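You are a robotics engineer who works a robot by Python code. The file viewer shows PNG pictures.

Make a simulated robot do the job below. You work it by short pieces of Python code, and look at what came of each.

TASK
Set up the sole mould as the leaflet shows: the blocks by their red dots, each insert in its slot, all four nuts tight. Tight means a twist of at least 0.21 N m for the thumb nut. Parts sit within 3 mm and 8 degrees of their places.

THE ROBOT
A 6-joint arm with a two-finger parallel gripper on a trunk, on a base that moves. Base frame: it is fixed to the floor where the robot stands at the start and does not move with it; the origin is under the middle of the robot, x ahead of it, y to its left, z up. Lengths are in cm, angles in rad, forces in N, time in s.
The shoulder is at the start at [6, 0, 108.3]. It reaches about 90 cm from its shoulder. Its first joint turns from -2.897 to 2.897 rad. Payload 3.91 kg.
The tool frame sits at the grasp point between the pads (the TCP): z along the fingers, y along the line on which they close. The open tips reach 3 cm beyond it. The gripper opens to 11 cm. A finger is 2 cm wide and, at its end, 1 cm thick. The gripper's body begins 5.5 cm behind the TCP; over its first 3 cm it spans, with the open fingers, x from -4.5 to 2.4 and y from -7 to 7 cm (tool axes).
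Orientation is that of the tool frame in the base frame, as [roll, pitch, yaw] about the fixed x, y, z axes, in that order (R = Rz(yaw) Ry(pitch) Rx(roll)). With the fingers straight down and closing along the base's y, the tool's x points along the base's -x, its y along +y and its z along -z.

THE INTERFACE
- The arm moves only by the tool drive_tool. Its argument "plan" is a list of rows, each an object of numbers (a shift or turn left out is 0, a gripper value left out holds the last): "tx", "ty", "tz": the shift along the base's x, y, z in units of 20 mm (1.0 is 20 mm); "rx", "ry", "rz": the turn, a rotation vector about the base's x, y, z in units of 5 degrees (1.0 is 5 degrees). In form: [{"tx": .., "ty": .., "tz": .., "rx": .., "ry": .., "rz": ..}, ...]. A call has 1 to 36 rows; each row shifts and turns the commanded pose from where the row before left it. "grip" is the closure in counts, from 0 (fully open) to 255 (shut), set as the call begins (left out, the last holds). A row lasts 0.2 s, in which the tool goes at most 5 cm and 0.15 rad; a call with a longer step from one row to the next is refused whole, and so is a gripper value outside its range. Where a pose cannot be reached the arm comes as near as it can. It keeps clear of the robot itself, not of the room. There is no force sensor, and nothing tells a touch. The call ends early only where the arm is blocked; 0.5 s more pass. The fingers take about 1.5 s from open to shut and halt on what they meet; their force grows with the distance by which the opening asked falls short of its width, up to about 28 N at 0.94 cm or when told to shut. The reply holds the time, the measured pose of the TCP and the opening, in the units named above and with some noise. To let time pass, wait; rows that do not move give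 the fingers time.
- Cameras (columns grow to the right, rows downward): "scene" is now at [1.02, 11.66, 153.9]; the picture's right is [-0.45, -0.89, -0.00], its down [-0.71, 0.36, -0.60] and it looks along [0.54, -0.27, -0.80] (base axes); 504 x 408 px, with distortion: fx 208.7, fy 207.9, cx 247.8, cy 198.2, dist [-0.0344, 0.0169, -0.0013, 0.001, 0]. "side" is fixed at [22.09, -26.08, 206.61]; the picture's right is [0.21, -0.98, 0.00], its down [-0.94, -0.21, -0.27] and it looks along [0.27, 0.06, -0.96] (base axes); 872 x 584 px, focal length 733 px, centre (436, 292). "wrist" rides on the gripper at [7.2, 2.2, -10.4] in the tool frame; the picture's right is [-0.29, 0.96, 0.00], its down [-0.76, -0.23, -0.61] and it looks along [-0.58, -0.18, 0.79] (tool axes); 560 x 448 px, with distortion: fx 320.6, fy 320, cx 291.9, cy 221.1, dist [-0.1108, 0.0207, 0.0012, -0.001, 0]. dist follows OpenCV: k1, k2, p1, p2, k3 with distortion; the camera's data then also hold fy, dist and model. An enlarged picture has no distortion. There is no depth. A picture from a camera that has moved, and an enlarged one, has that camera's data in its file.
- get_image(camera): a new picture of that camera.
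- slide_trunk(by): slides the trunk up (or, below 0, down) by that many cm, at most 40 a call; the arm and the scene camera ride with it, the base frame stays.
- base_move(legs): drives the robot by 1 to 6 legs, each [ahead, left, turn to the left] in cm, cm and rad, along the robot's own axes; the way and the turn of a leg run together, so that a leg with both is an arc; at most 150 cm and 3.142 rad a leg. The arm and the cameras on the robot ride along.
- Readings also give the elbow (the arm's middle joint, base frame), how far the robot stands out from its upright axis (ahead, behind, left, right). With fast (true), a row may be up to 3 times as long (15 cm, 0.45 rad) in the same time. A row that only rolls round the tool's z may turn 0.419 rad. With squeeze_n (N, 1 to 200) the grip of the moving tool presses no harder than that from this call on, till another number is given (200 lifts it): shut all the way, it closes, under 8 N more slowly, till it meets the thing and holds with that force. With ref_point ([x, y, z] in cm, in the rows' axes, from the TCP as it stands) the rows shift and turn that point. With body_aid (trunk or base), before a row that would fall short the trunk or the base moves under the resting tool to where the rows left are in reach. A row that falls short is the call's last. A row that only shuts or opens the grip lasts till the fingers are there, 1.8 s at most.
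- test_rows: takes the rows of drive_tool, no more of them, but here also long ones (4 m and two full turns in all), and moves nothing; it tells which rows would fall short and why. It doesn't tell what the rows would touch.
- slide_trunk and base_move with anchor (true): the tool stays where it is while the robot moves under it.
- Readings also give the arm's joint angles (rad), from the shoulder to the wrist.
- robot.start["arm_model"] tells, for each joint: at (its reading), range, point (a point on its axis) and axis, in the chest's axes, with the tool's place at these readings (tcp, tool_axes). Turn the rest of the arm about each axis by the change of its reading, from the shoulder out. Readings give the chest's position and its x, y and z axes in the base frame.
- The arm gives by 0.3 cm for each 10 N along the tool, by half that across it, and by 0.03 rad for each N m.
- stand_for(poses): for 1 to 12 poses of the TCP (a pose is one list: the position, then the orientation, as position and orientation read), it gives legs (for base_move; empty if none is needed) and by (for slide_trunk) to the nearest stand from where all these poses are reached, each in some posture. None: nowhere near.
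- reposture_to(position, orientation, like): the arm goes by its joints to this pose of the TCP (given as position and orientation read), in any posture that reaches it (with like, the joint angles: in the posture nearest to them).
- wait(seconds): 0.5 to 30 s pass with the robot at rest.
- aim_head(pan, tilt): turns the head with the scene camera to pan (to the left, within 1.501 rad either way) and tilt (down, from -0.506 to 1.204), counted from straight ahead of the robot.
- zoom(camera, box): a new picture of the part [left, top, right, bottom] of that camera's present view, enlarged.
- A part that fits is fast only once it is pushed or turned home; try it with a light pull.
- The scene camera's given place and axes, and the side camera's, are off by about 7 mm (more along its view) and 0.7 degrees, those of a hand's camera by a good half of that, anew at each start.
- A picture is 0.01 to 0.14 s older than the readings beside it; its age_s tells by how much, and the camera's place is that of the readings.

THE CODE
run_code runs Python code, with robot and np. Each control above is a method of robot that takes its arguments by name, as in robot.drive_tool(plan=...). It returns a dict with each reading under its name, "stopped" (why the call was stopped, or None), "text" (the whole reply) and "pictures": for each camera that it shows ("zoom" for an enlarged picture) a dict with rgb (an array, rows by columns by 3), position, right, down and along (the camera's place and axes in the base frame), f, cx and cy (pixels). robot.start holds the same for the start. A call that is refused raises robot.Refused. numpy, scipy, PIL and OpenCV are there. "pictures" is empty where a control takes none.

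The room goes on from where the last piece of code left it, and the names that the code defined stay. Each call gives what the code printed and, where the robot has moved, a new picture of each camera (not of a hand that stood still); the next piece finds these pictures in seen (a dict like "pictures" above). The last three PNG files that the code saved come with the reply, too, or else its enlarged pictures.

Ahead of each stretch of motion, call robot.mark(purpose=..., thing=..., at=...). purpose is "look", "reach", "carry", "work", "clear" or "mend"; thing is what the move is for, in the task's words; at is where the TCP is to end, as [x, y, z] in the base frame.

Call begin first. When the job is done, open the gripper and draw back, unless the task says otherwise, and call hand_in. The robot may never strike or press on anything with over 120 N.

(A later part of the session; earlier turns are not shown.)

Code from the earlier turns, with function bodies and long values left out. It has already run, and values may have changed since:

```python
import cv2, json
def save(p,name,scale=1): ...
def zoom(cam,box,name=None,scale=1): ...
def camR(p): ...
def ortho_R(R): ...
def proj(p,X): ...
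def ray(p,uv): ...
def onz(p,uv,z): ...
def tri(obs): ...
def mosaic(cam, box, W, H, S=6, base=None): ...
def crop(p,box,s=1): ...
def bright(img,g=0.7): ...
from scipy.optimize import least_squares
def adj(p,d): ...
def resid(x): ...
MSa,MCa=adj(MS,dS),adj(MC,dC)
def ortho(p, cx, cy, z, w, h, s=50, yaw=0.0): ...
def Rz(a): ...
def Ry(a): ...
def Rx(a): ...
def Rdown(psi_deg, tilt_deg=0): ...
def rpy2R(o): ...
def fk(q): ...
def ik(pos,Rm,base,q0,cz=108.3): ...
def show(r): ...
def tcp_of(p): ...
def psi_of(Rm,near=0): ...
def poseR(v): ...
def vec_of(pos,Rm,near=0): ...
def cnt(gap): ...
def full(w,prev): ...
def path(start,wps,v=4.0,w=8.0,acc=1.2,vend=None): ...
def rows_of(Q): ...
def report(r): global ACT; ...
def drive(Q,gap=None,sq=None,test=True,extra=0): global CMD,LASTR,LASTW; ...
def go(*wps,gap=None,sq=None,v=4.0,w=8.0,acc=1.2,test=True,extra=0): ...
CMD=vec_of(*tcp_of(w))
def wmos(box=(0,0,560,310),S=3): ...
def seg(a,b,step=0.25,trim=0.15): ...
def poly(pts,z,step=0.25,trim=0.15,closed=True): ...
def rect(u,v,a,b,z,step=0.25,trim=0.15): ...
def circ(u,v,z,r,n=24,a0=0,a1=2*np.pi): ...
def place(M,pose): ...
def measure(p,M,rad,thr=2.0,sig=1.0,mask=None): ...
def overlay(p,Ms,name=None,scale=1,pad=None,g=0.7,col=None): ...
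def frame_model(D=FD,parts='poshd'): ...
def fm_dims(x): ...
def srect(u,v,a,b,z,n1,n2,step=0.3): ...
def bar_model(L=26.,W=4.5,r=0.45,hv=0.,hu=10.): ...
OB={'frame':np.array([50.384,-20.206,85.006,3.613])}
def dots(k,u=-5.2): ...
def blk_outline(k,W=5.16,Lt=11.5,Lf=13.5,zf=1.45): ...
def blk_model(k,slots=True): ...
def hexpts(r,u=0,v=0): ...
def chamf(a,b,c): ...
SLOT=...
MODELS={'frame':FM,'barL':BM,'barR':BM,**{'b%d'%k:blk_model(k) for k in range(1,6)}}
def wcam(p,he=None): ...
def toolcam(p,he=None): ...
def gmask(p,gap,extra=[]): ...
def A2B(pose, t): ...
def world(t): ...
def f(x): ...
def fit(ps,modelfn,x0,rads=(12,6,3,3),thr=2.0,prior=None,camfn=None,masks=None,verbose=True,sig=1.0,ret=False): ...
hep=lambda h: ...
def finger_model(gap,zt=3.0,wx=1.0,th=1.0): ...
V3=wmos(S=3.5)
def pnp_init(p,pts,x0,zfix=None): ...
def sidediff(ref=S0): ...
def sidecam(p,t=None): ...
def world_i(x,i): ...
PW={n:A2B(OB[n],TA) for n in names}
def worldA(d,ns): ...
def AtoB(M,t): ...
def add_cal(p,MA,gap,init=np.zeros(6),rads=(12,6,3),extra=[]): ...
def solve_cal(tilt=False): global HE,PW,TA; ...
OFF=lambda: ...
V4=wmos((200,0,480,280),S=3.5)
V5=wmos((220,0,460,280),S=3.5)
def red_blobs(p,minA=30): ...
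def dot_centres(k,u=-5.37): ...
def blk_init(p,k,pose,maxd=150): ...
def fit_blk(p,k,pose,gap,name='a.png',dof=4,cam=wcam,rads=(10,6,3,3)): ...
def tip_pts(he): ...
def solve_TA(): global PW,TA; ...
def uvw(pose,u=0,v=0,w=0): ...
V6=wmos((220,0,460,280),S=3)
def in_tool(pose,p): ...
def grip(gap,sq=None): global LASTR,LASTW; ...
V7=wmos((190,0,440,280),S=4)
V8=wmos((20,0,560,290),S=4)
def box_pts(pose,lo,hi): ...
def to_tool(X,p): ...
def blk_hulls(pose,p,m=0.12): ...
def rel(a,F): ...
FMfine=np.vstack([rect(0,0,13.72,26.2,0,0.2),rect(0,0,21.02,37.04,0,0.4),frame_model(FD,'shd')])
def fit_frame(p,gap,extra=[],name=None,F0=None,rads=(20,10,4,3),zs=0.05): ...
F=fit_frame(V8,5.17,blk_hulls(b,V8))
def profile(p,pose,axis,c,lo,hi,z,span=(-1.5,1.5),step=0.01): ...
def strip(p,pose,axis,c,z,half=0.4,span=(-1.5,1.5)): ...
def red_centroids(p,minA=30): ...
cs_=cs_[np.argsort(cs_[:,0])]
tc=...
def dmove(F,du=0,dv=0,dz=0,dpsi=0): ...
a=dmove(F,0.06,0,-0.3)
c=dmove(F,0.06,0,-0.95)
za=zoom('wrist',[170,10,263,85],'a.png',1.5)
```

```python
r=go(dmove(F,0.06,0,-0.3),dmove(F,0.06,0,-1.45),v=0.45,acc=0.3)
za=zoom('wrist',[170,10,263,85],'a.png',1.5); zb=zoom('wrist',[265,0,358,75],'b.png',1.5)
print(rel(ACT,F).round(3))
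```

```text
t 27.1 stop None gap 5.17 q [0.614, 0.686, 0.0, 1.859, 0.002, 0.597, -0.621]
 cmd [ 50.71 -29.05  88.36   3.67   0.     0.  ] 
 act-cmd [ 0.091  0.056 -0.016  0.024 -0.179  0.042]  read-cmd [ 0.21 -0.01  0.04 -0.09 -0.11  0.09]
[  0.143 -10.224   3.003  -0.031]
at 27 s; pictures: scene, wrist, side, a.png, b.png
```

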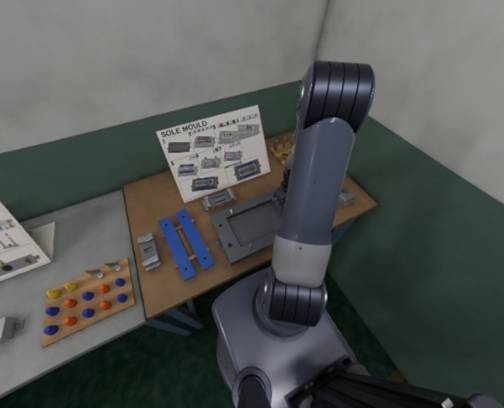

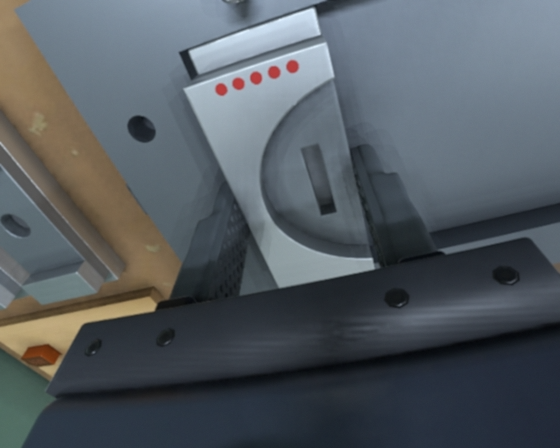

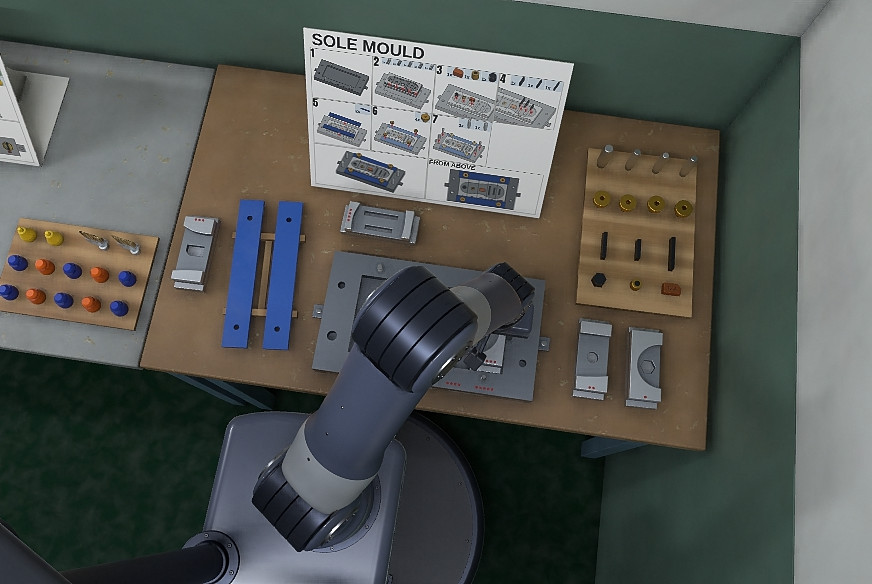

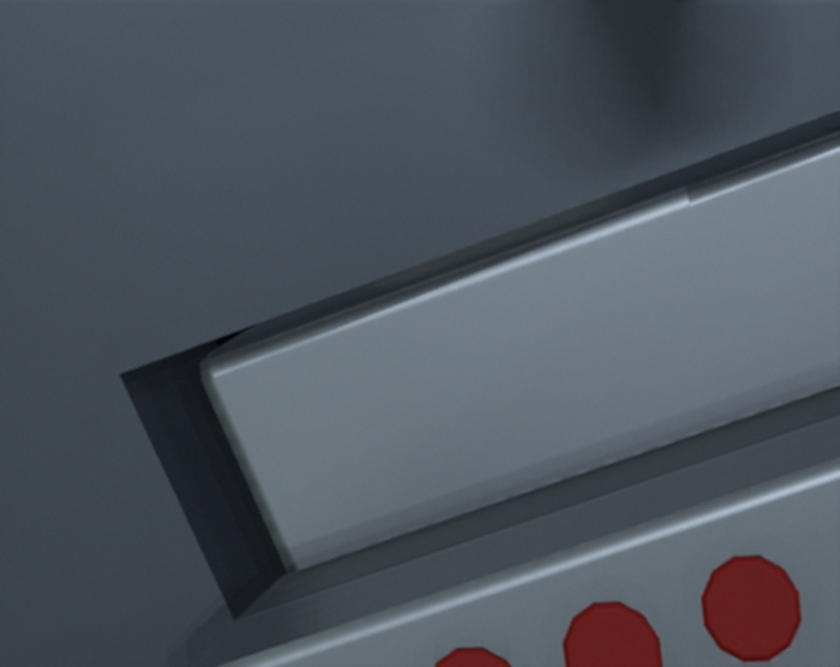

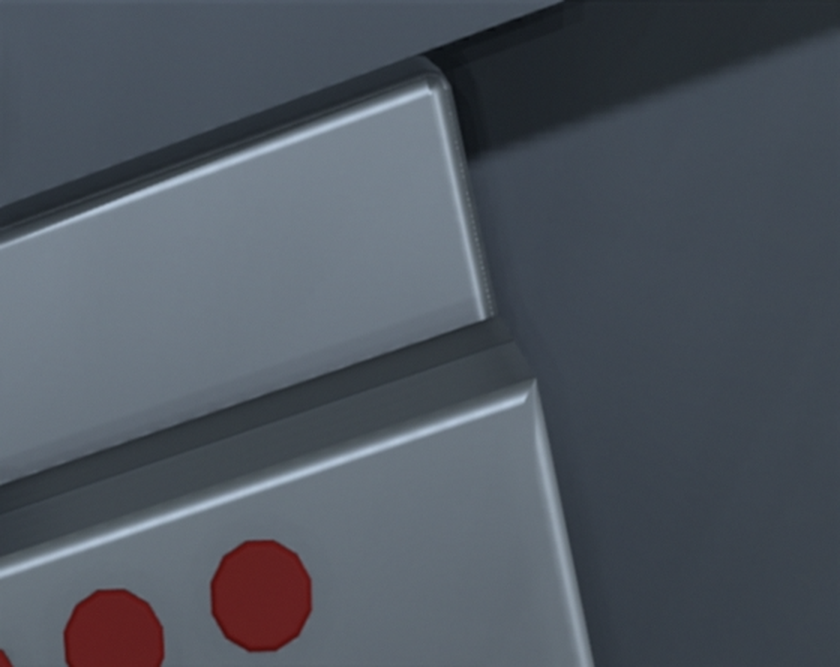

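```python
# block model with the true foot at z=0
def blk_model2(k):
    M=blk_outline(k,5.18,11.6,13.52,1.38); M[:,2]+=0.19
    D=dots(k,-5.367); D[:,2]=3.64
    S=SLOT[k].copy(); S[:,2]=2.57
    return np.vstack([M,D,S])
for k in range(1,6): MODELS['b%d'%k]=blk_model2(k)
def dot_centres(k,u=-5.367): return np.array([[u,(j-(k-1)/2)*0.65,3.64,0,0,0] for j in range(k)])
ZTAB=82.1
for k in range(1,5): PW['b%d'%k][2]=ZTAB
def blk_pose(p,k,pose,gap,name='a.png',zs=0.15,cam=wcam,maxd=150,extra=[]):
    pc=cam(p); pose=np.array(pose[:4],float); c=red_centroids(p); uv=proj(pc,place(dot_centres(k),pose)[:,:3]); best=None
    for cc in c:
        sh=cc-uv[0]
        if np.linalg.norm(sh)>maxd: continue
        e=np.linalg.norm((uv+sh)[:,None]-c[None],axis=2); sc=e.min(1).mean()+0.02*np.linalg.norm(sh)
        if best is None or sc<best[0]: best=(sc,e.argmin(1))
    if best is None: raise RuntimeError('no dots')
    U=c[best[1]]
    dr=lambda x:(proj(pc,place(dot_centres(k),x)[:,:3])-U).ravel()
    x=least_squares(lambda x:np.concatenate([dr(x)*4,(x-pose)/np.array([3,3,zs,1.0])]),pose).x
    x=fit(pc,lambda x:place(MODELS['b%d'%k],x),x,rads=(10,6,4),masks=[gmask(p,gap,extra)],prior=lambda x:np.concatenate([dr(x)*8,[(x[2]-pose[2])/zs]]))
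    print('  dot res',np.abs(dr(x)).max().round(2))
    if name: overlay(pc,[place(MODELS['b%d'%k],x)],name,1.0,pad=50)
    return x
def go0(*wps,**kw):   # a first row for the fingers only, then the path
    Q=path(CMD,wps,kw.pop('v',4.0),kw.pop('w',8.0),kw.pop('acc',1.2)); return drive(np.vstack([Q[:1],Q]),**kw)
FR=F.copy(); b=PW['b4']; print(b)
robot.mark(purpose='clear',thing='block with five red dots',at=[50.7,-29.0,91.5])
r=grip(6.7)
robot.mark(purpose='reach',thing='block with four red dots',at=[66.4,-6.1,86.4])
t0=r['time_s']
r=go((CMD[0]+0.1,CMD[1]+0.1,91.3,CMD[3]-1),(56,-20,93,-35),(64.5,-7.5,92.4,-82),(b[0]-0.1,b[1]-0.05,90.5,b[3]),w=8.3)
V=wmos((150,0,450,280),S=3.5)
b=blk_pose(V,4,b,6.7); print('expected',PW['b4'].round(2),'in tool',in_tool(b,V))
```

```text
[ 66.37075111  -6.14552578  82.1        -88.15609388]
t 27.7 stop None gap 6.74 q [0.616, 0.689, 0.0, 1.861, 0.002, 0.593, -0.621]
 cmd [ 50.71 -29.05  88.36   3.67   0.     0.  ] 
 act-cmd [ 0.04   0.019 -0.149 -0.058 -0.113  0.056]  read-cmd [ 0.19  0.   -0.17  0.03 -0.17  0.09]
t 32.0 stop None gap 6.74 q [-0.01, 0.806, 0.0, 1.499, -0.003, 0.838, 1.611]
 cmd [ 66.27  -6.2   90.5  -88.16   0.     0.  ] 
 act-cmd [ 0.126  0.158 -0.049 -0.062  0.121 -0.155]  read-cmd [ 0.13 -0.1  -0.21  0.    0.23 -0.15]
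  fit [ 66.479  -5.875  82.148 -87.705] n [291] med 0.42
  dot res 0.12
expected [ 66.37  -6.15  82.1  -88.16] in tool (array([0.177, 0.11 , 8.303]), np.float64(0.513))
at 32 s; pictures: scene, wrist, side, a.png
```

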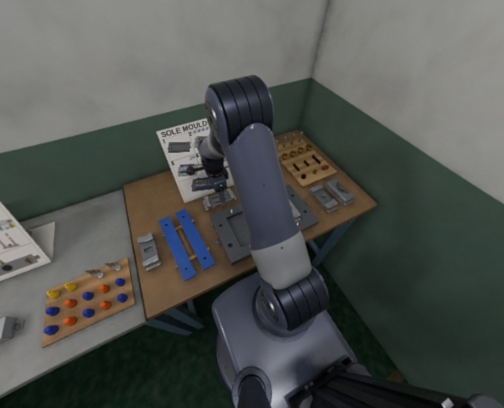

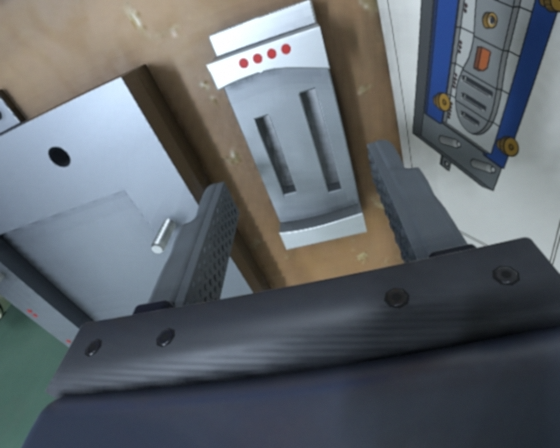

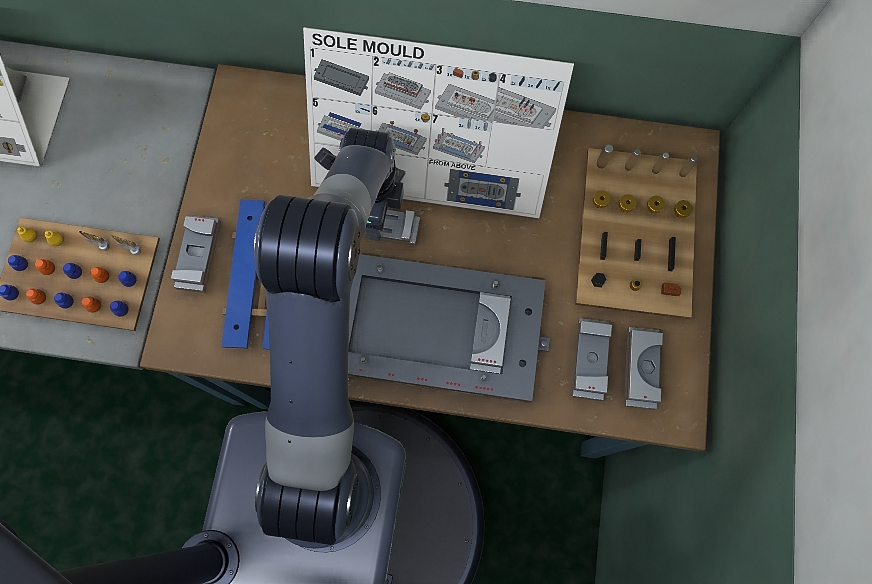

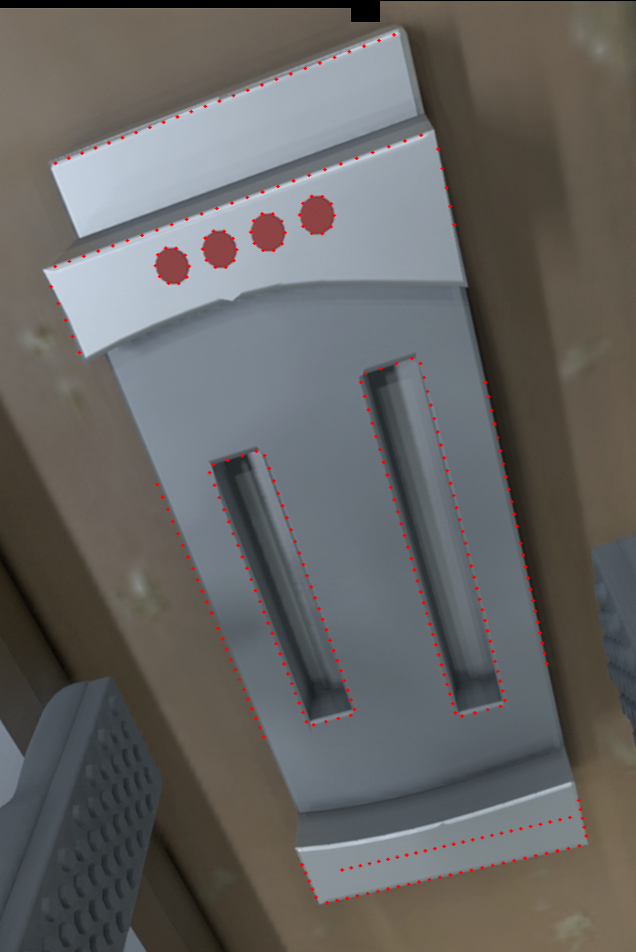

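```python
def descend_to(p,psi,v=1.6,acc=0.7,gap=None,tol=0.3,via=True,sq=None):
    o=OFF(); tg=np.array([*(np.array(p)-o[:3]),psi-o[3],CMD[4],CMD[5]])
    mid=tg.copy(); mid[2]=CMD[2]-0.35*(CMD[2]-tg[2])
    r=go(*([mid] if via else []),tg,v=v,acc=acc,gap=gap,sq=sq)
    if np.abs((OFF()-o)[:3]).max()>tol: raise RuntimeError('touch?')
    return r
descend_to(uvw(b,0,0,4.3),b[3])
r=grip(0); assert 5.0<r['finger_gap']<5.35
V=wmos((180,0,420,280),S=3.5); b=blk_pose(V,4,b,5.17,None); it=in_tool(b,V); print('in tool',it)
p=uvw(FR,0.05+it[0][0],-3.44,it[0][2]+0.55)
robot.mark(purpose='carry',thing='block with four red dots',at=[round(p[0],1),round(p[1],1),88.0])
Q=path(CMD,[(CMD[0]-0.6,CMD[1],90.2,CMD[3]),(62,-9,93.6,-66),(54,-18.5,93.9,-14),(p[0]-0.07,p[1]+0.1,92.7,FR[3]),(p[0]-0.07,p[1],p[2]+0.1,FR[3])],w=8.3); print(len(Q))
r=drive(Q)
def look_place(k,gap=5.17,others=[]):
    global V,b,F
    V=wmos((20,0,560,290),S=4)
    b=blk_pose(V,k,[*(ACT[:3]+poseR(ACT)@it[0]),ACT[3]],gap,None)
    ex=blk_hulls(b,V)+[h for o in others for h in blk_hulls(o,V,0.3)]
    F=fit_frame(V,gap,ex)
    print('in tool',in_tool(b,V),'rel',rel(b,F).round(3))
    overlay(wcam(V),[place(MODELS['b%d'%k],b),place(FMfine,F)],'a.png',0.6)
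    rb=rel(b,F)
    save(np.vstack([np.hstack([strip(wcam(V),F,0,-6.8,z,span=(rb[1]+s0,rb[1]+s0+1.5)) for s0 in(-2.0,0.5)]) for z in (0,rb[2],rb[2]+1.57)]),'b.png')
def blk_hulls(pose,p,m=0.1):
    return [to_tool(box_pts(pose,(-6.8-m,-2.6-m,0),(6.8+m,2.6+m,1.6)),p),to_tool(box_pts(pose,(-5.8-m,-2.6-m,1.6),(5.8+m,2.6+m,3.65)),p)]
def seat(v): return np.array([*uvw(FR,0,v,-1.6),FR[3]])
look_place(4,others=[seat(-10.22)])
```

```text
t 33.3 stop None gap 6.74 q [-0.012, 0.892, 0.0, 1.496, -0.005, 0.757, 1.606]
 cmd [ 66.35  -6.03  86.5  -87.64   0.     0.  ] 
 act-cmd [ 0.013  0.132 -0.122  0.005  0.143 -0.18 ]  read-cmd [ 0.21 -0.09 -0.21  0.    0.17 -0.21]
t 34.4 stop None gap 5.17 q [-0.01, 0.892, 0.0, 1.497, 0.003, 0.756, 1.597]
 cmd [ 66.35  -6.03  86.5  -87.64   0.     0.  ] 
 act-cmd [ 0.102 -0.002  0.006  0.017 -0.113 -0.184]  read-cmd [ 0.17 -0.09 -0.17  0.12 -0.11 -0.21]
  fit [ 66.421  -6.019  82.156 -87.686] n [193] med 0.96
  dot res 0.15
in tool (array([ 0.009, -0.019,  4.347]), np.float64(-0.06))
18
t 38.1 stop None gap 5.17 q [0.452, 0.578, 0.0, 1.979, -0.002, 0.581, -0.456]
 cmd [ 50.21 -22.23  90.34   3.73   0.     0.  ] 
 act-cmd [ 0.013 -0.025 -0.112 -0.155  0.048 -0.056]  read-cmd [ 0.03 -0.22 -0.11 -0.14  0.11 -0.03]
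  fit [ 50.216 -22.294  85.867   3.437] n [176] med 1.43
  dot res 0.35
  fit [ 50.034 -18.796  85.215   3.731] n [148] med 0.37
in tool (array([ 0.011, -0.032,  4.361]), np.float64(-0.135)) rel [-0.046 -3.502  0.652 -0.295]
at 38 s; pictures: scene, wrist, side, a.png, b.png
```

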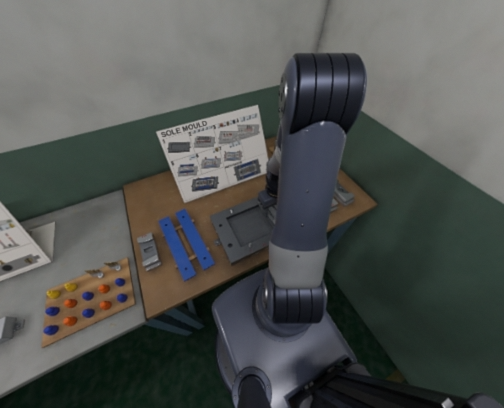

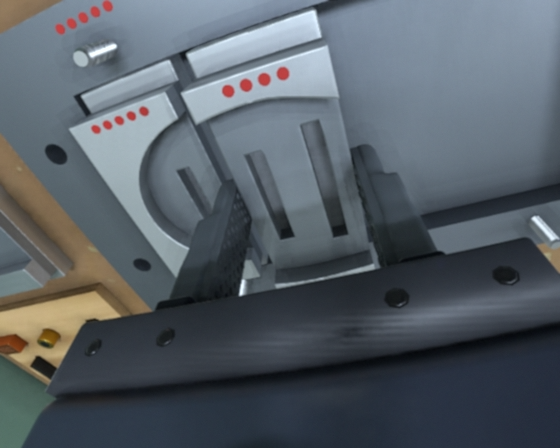

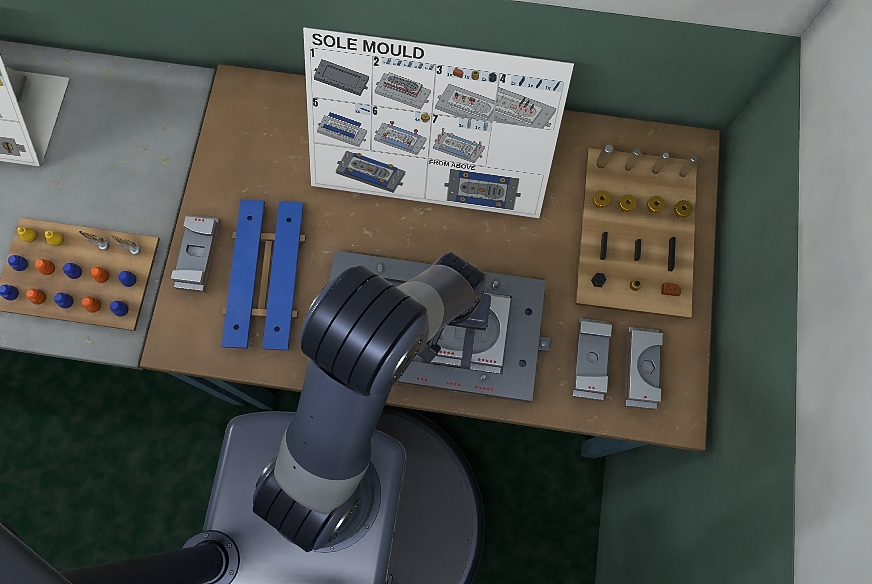

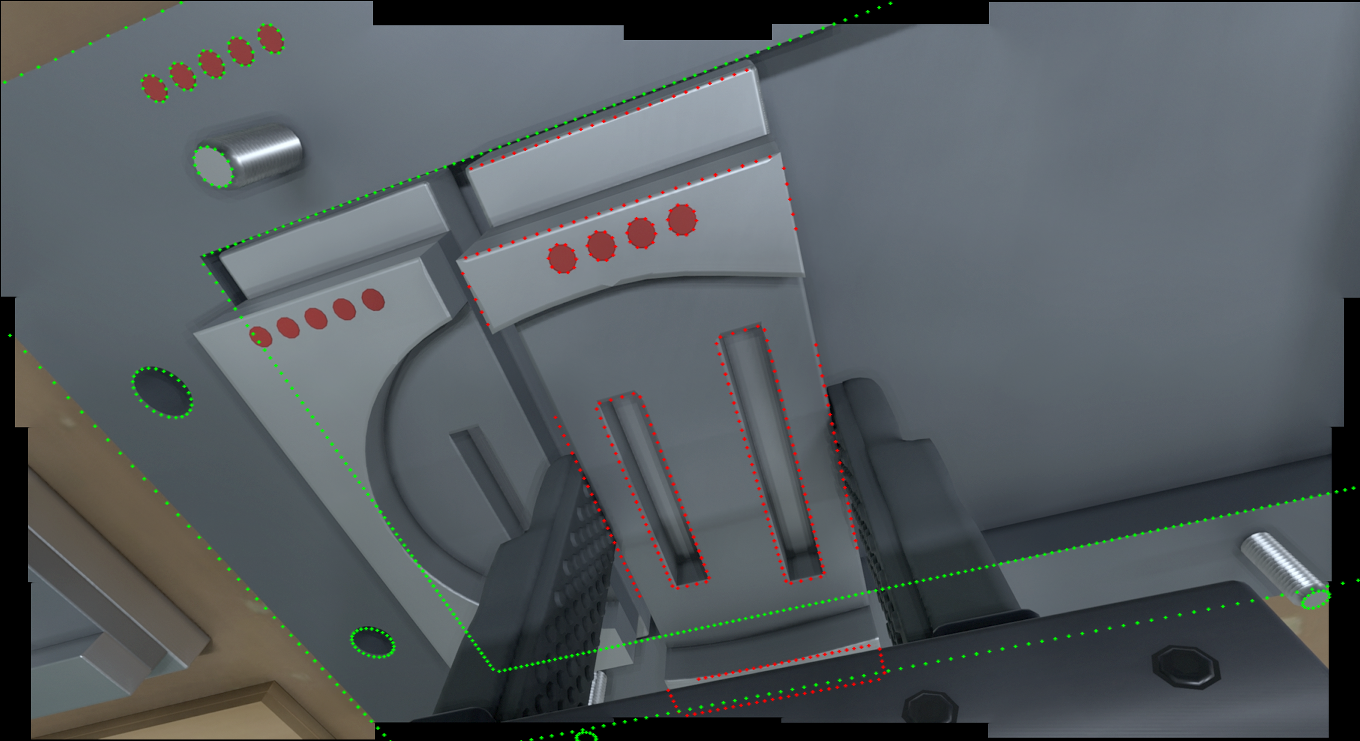

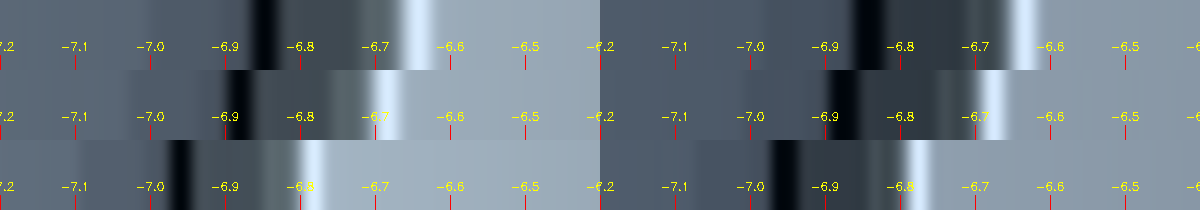

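```python
rb=rel(b,F)
r=go(dmove(F,0.08,0.05,-0.3,0.22),dmove(F,0.09,0.05,-1.0,0.22),dmove(F,0.09,0.05,-(rb[2]+1.6)-0.03,0.22),v=0.45,acc=0.3)
def check_seat(k,gap=5.17,others=[]):
    global V,b,F
    V=wmos((20,0,560,290),S=3)
    b=blk_pose(V,k,[*(ACT[:3]+poseR(ACT)@it[0]),ACT[3]],gap,None)
    F=fit_frame(V,gap,blk_hulls(b,V)+[h for o in others for h in blk_hulls(o,V,0.3)])
    print('in tool',in_tool(b,V),'rel',rel(b,F).round(3))
    overlay(wcam(V),[place(MODELS['b%d'%k],b),place(FMfine,F)],'a.png',0.7)
check_seat(4,others=[seat(-10.22)])
```

```text
t 39.8 stop None gap 5.17 q [0.452, 0.644, 0.0, 1.979, -0.002, 0.518, -0.461]
 cmd [ 50.29 -22.18  88.06   3.95   0.     0.  ] 
 act-cmd [-0.117 -0.09   0.03   0.091 -0.002 -0.214]  read-cmd [ 0.19 -0.26 -0.15  0.1  -0.06 -0.09]
  fit [ 50.173 -22.296  83.719   4.051] n [233] med 2.18
  dot res 0.2
  fit [ 49.878 -18.906  85.304   3.828] n [153] med 0.32
in tool (array([ 0.007, -0.011,  4.369]), np.float64(0.012)) rel [ 0.067 -3.402 -1.585  0.222]
at 40 s; pictures: scene, wrist, side, a.png
```

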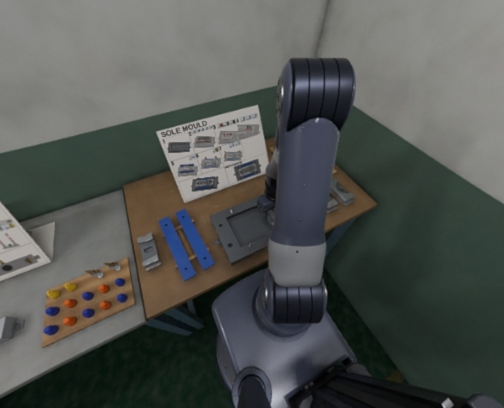

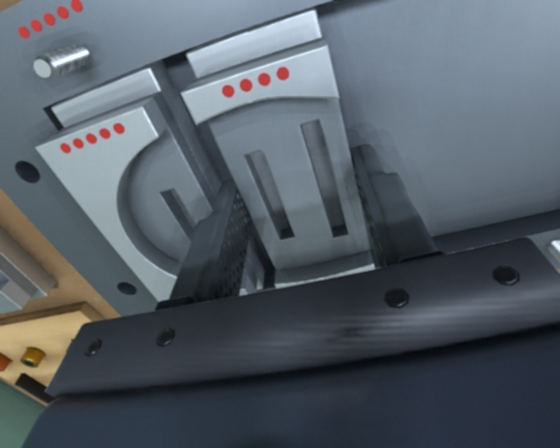

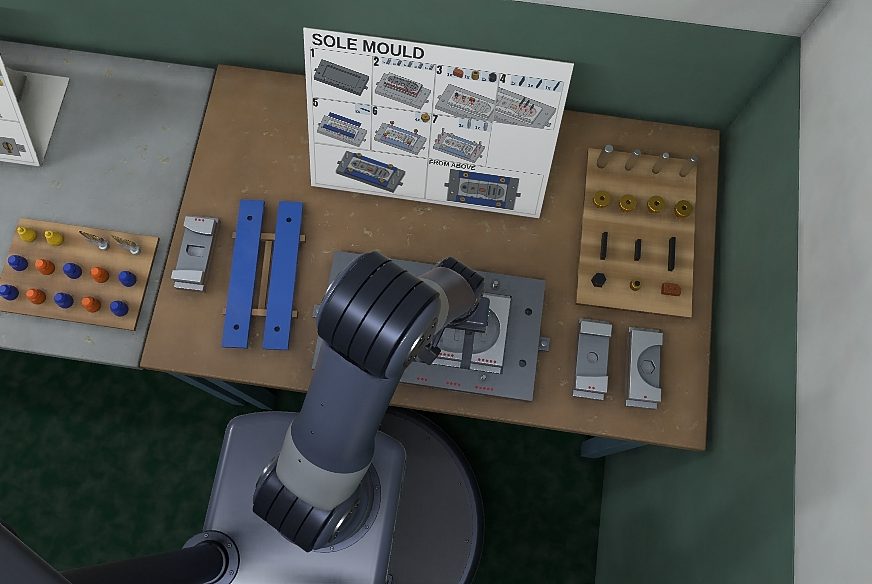

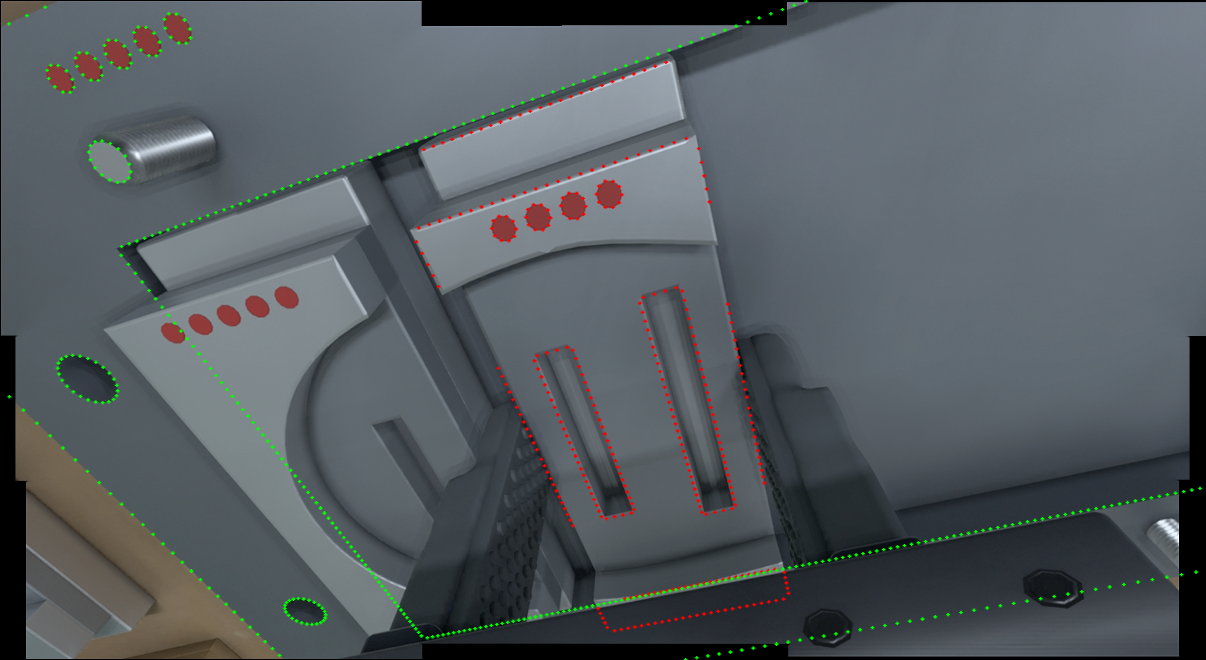

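```python
SE={5:-10.22,4:rel(b,F)[1]}
FRc=np.array([49.97,-18.80,85.35,3.78])
robot.mark(purpose='clear',thing='block with four red dots',at=[50.3,-22.2,91.5])
r=grip(5.65)
b=PW['b3']; print(b)
robot.mark(purpose='reach',thing='block with three red dots',at=[54.4,24.4,86.4])
r=go((CMD[0],CMD[1],90.9,CMD[3]),(50.8,-15,93.3,40),(53,12,93.3,145),(b[0],b[1]-0.3,92.0,b[3]-2),(b[0],b[1],90.6,b[3]),w=8.3)
V=wmos((150,0,450,280),S=3.5)
b=blk_pose(V,3,b,5.65); print('expected',PW['b3'].round(2),'in tool',in_tool(b,V))
```

```text
t 41.2 stop None gap 5.67 q [0.45, 0.648, 0.0, 1.979, -0.003, 0.517, -0.459]
 cmd [ 50.29 -22.18  88.06   3.95   0.     0.  ] 
 act-cmd [-0.018  0.096 -0.134  0.078 -0.215 -0.046]  read-cmd [ 0.11 -0.06 -0.1   0.1  -0.17 -0.09]
[ 54.40347178  24.40038266  82.1        184.65249387]
t 47.3 stop None gap 5.67 q [-0.705, 0.836, 0.0, 1.431, 0.002, 0.874, -2.454]
 cmd [ 54.4   24.4   90.6  184.65   0.     0.  ] 
 act-cmd [ 0.2    0.208 -0.143 -0.203  0.05  -0.014]  read-cmd [ 0.17  0.08 -0.19 -0.24 -0.06 -0.03]
  fit [ 54.445  24.488  81.908 184.791] n [216] med 1.3
  dot res 0.33
expected [ 54.4   24.4   82.1  184.65] in tool (array([-0.16 ,  0.11 ,  8.549]), np.float64(0.342))
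at 47 s; pictures: scene, wrist, side, a.png
```

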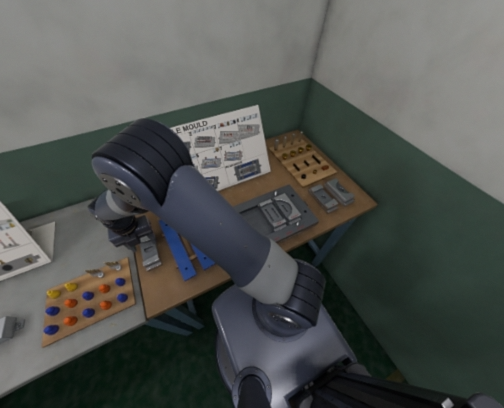

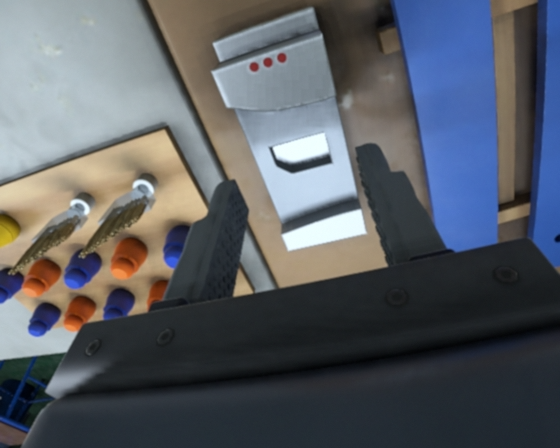

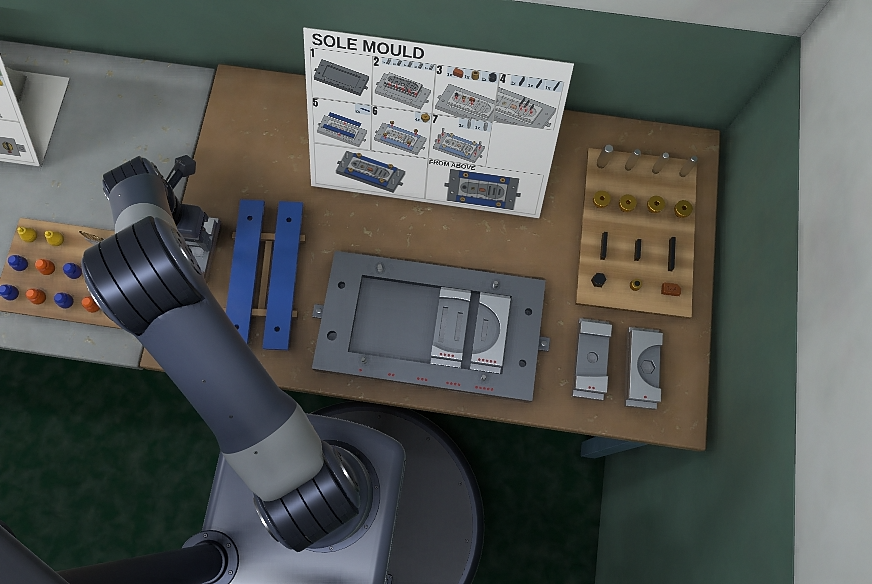

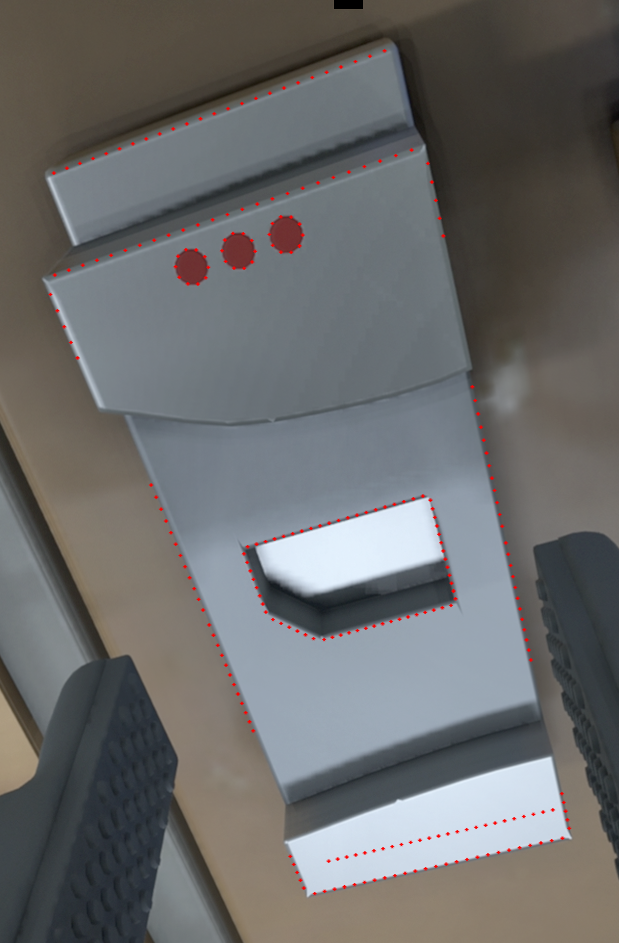

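```python
descend_to(uvw(b,0,0,4.35),b[3],gap=6.8,v=1.3,acc=0.5)
r=grip(0); assert 5.0<r['finger_gap']<5.35
V=wmos((180,0,420,280),S=3.5); b=blk_pose(V,3,b,5.17,None); it=in_tool(b,V); print('in tool',it)
p=uvw(FRc,it[0][0]-0.0,SE[4]+6.75,it[0][2]+0.55)
robot.mark(purpose='carry',thing='block with three red dots',at=[round(p[0],1),round(p[1],1),88.0])
Q=path(CMD,[(CMD[0],CMD[1]-0.3,90.0,CMD[3]-1),(53.3,15,93.6,150),(50.5,-8,94.0,35),(p[0],p[1]+0.2,92.7,FRc[3]+0.5),(p[0],p[1],p[2],FRc[3])],w=8.3); print(len(Q))
r=drive(Q)
look_place(3,others=[seat(SE[5]),seat(SE[4])])
```

```text
t 48.8 stop None gap 6.86 q [-0.707, 0.916, 0.0, 1.447, 0.0, 0.778, -2.463]
 cmd [ 54.24  24.28  86.4  184.99   0.     0.  ] 
 act-cmd [ 0.263 -0.012 -0.116  0.009  0.01   0.148]  read-cmd [ 0.19 -0.11 -0.16 -0.18  0.11  0.09]
t 49.9 stop None gap 5.15 q [-0.707, 0.916, 0.0, 1.445, 0.0, 0.782, -2.463]
 cmd [ 54.24  24.28  86.4  184.99   0.     0.  ] 
 act-cmd [ 0.288 -0.002 -0.074  0.028  0.037  0.188]  read-cmd [ 0.22 -0.09 -0.12 -0.12  0.11  0.09]
  fit [ 54.682  24.306  82.128 184.822] n [148] med 1.24
  dot res 0.04
in tool (array([ 0.154, -0.028,  4.199]), np.float64(-0.2))
28
t 56.4 stop None gap 5.15 q [0.258, 0.552, 0.0, 2.053, 0.007, 0.538, -0.274]
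 cmd [ 49.9  -15.45  90.1    3.78   0.     0.  ] 
 act-cmd [ 0.092 -0.087 -0.138  0.232 -0.102  0.153]  read-cmd [ 0.15 -0.16 -0.18  0.21 -0.    0.26]
  fit [ 49.848 -15.572  85.758   3.739] n [144] med 1.0
  dot res 0.2
  fit [ 50.108 -18.878  85.258   3.737] n [152] med 0.37
in tool (array([ 0.141, -0.037,  4.204]), np.float64(-0.272)) rel [-0.044  3.316  0.5    0.002]
at 56 s; pictures: scene, wrist, side, a.png, b.png
```

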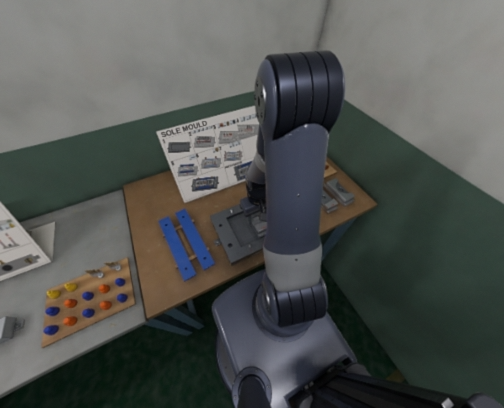

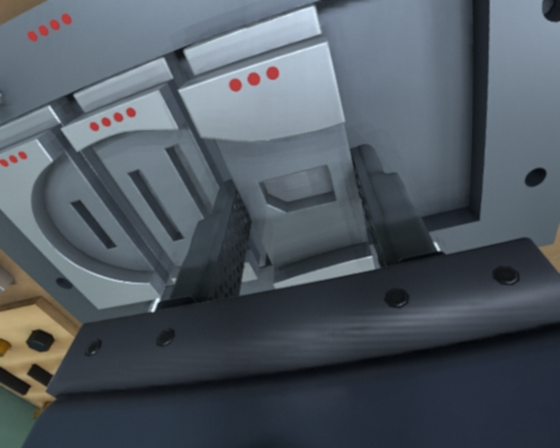

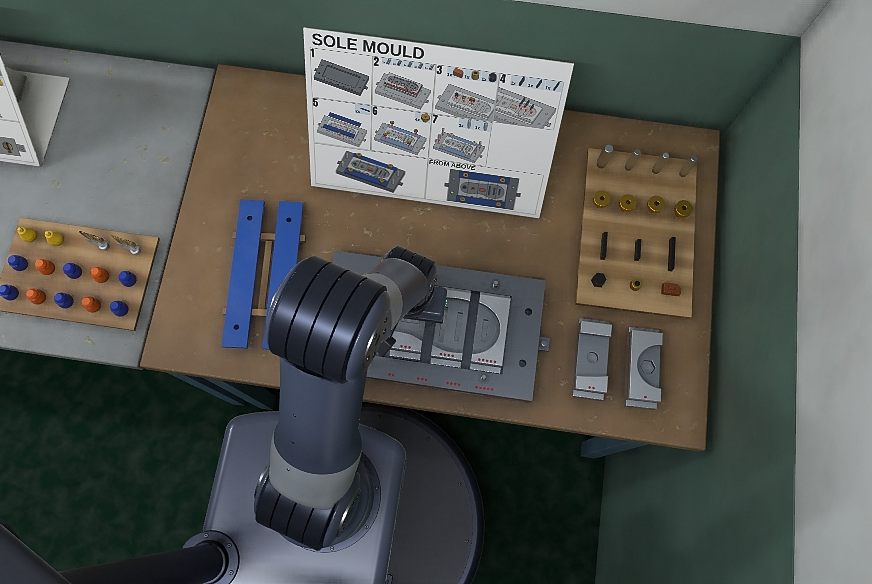

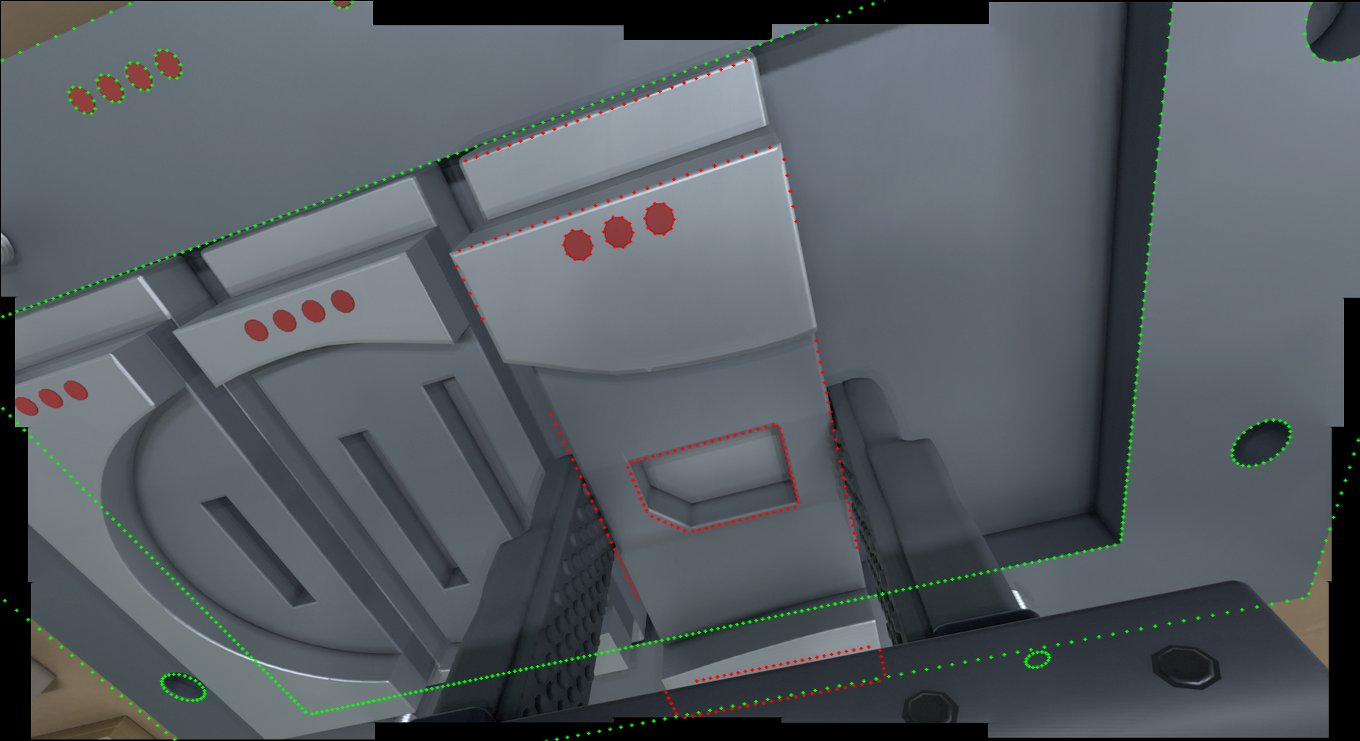

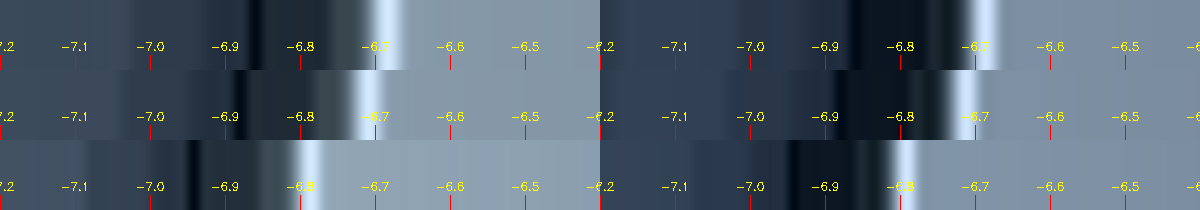

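```python
rb=rel(b,F)
r=go(dmove(F,0.07,0.03,-0.25),dmove(F,0.075,0.03,-1.0),dmove(F,0.075,0.03,-(rb[2]+1.6)-0.05),v=0.45,acc=0.3)
check_seat(3,others=[seat(SE[5]),seat(SE[4])])
```

```text
t 58.1 stop None gap 5.15 q [0.253, 0.618, 0.0, 2.051, 0.007, 0.473, -0.271]
 cmd [ 49.98 -15.41  87.95   3.78   0.     0.  ] 
 act-cmd [ 0.038  0.054 -0.069  0.146 -0.041  0.127]  read-cmd [ 0.12 -0.06 -0.08  0.21 -0.    0.26]
  fit [ 49.869 -15.397  83.625   3.71 ] n [160] med 1.44
  dot res 0.22
  fit [ 50.008 -18.79   85.225   3.705] n [106] med 0.31
in tool (array([ 0.143, -0.036,  4.255]), np.float64(-0.216)) rel [ 0.081  3.394 -1.6    0.004]
at 58 s; pictures: scene, wrist, side, a.png
```

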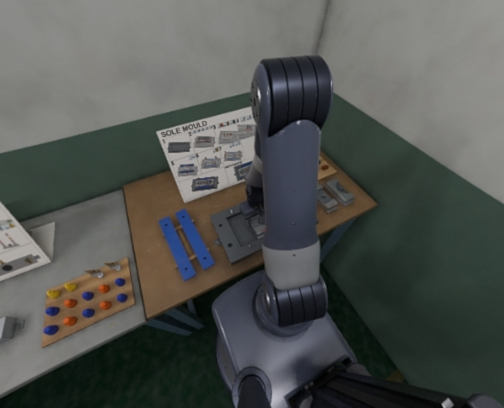

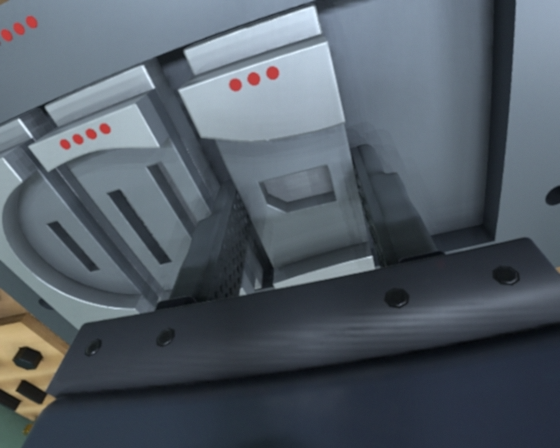

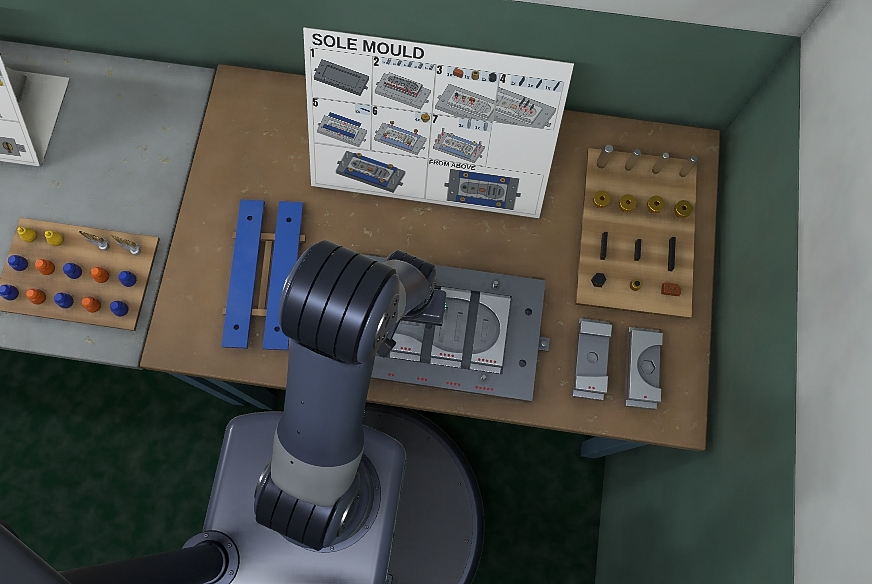

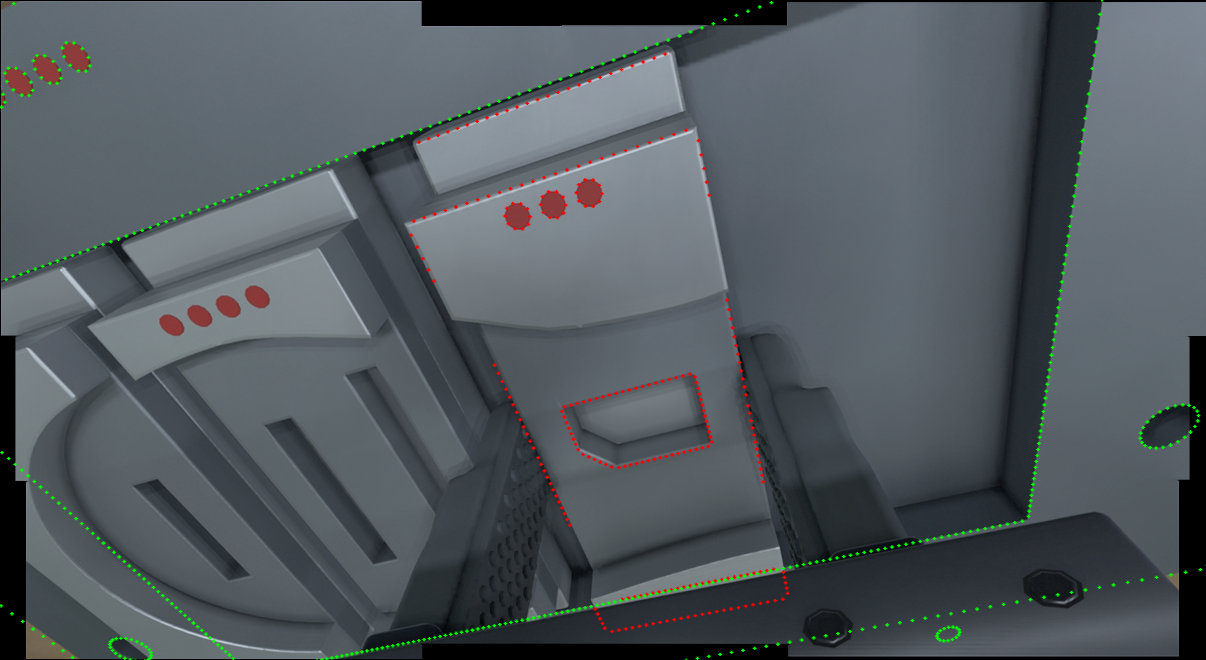

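```python
SE[3]=rel(b,F)[1]
robot.mark(purpose='clear',thing='block with three red dots',at=[50.0,-15.4,91.0])
r=grip(5.65)
b=PW['b2']; print(b)
robot.mark(purpose='reach',thing='block with two red dots',at=[50.2,-46.9,87.0])
r=go((CMD[0],CMD[1]-0.05,90.3),(50.1,-22,92.3),(50.2,-42,92.0),(b[0]-0.05,b[1],90.7,b[3]))
V=wmos((150,0,450,280),S=3.5)
b=blk_pose(V,2,b,5.65,zs=0.05); print('expected',PW['b2'].round(2),'in tool',in_tool(b,V))
```

```text
t 58.7 stop None gap 5.66 q [0.255, 0.621, 0.0, 2.049, 0.007, 0.473, -0.272]
 cmd [ 49.98 -15.41  87.95   3.78   0.     0.  ] 
 act-cmd [ 0.028 -0.128 -0.083  0.168 -0.198  0.225]  read-cmd [ 0.18 -0.17 -0.16  0.21 -0.    0.26]
[ 50.09174502 -46.87902012  82.1          4.16033564]
t 62.2 stop None gap 5.66 q [0.942, 0.827, 0.0, 1.445, 0.002, 0.871, -0.953]
 cmd [ 50.04 -46.88  90.7    4.16   0.     0.  ] 
 act-cmd [-0.009  0.063 -0.021 -0.121 -0.111  0.19 ]  read-cmd [ 0.17 -0.09 -0.08 -0.17 -0.    0.26]
  fit [ 50.218 -46.645  82.159   4.31 ] n [190] med 0.68
  dot res 0.13
expected [ 50.09 -46.88  82.1    4.16] in tool (array([-0.213,  0.129,  8.521]), np.float64(0.271))
at 62 s; pictures: scene, wrist, side, a.png
```

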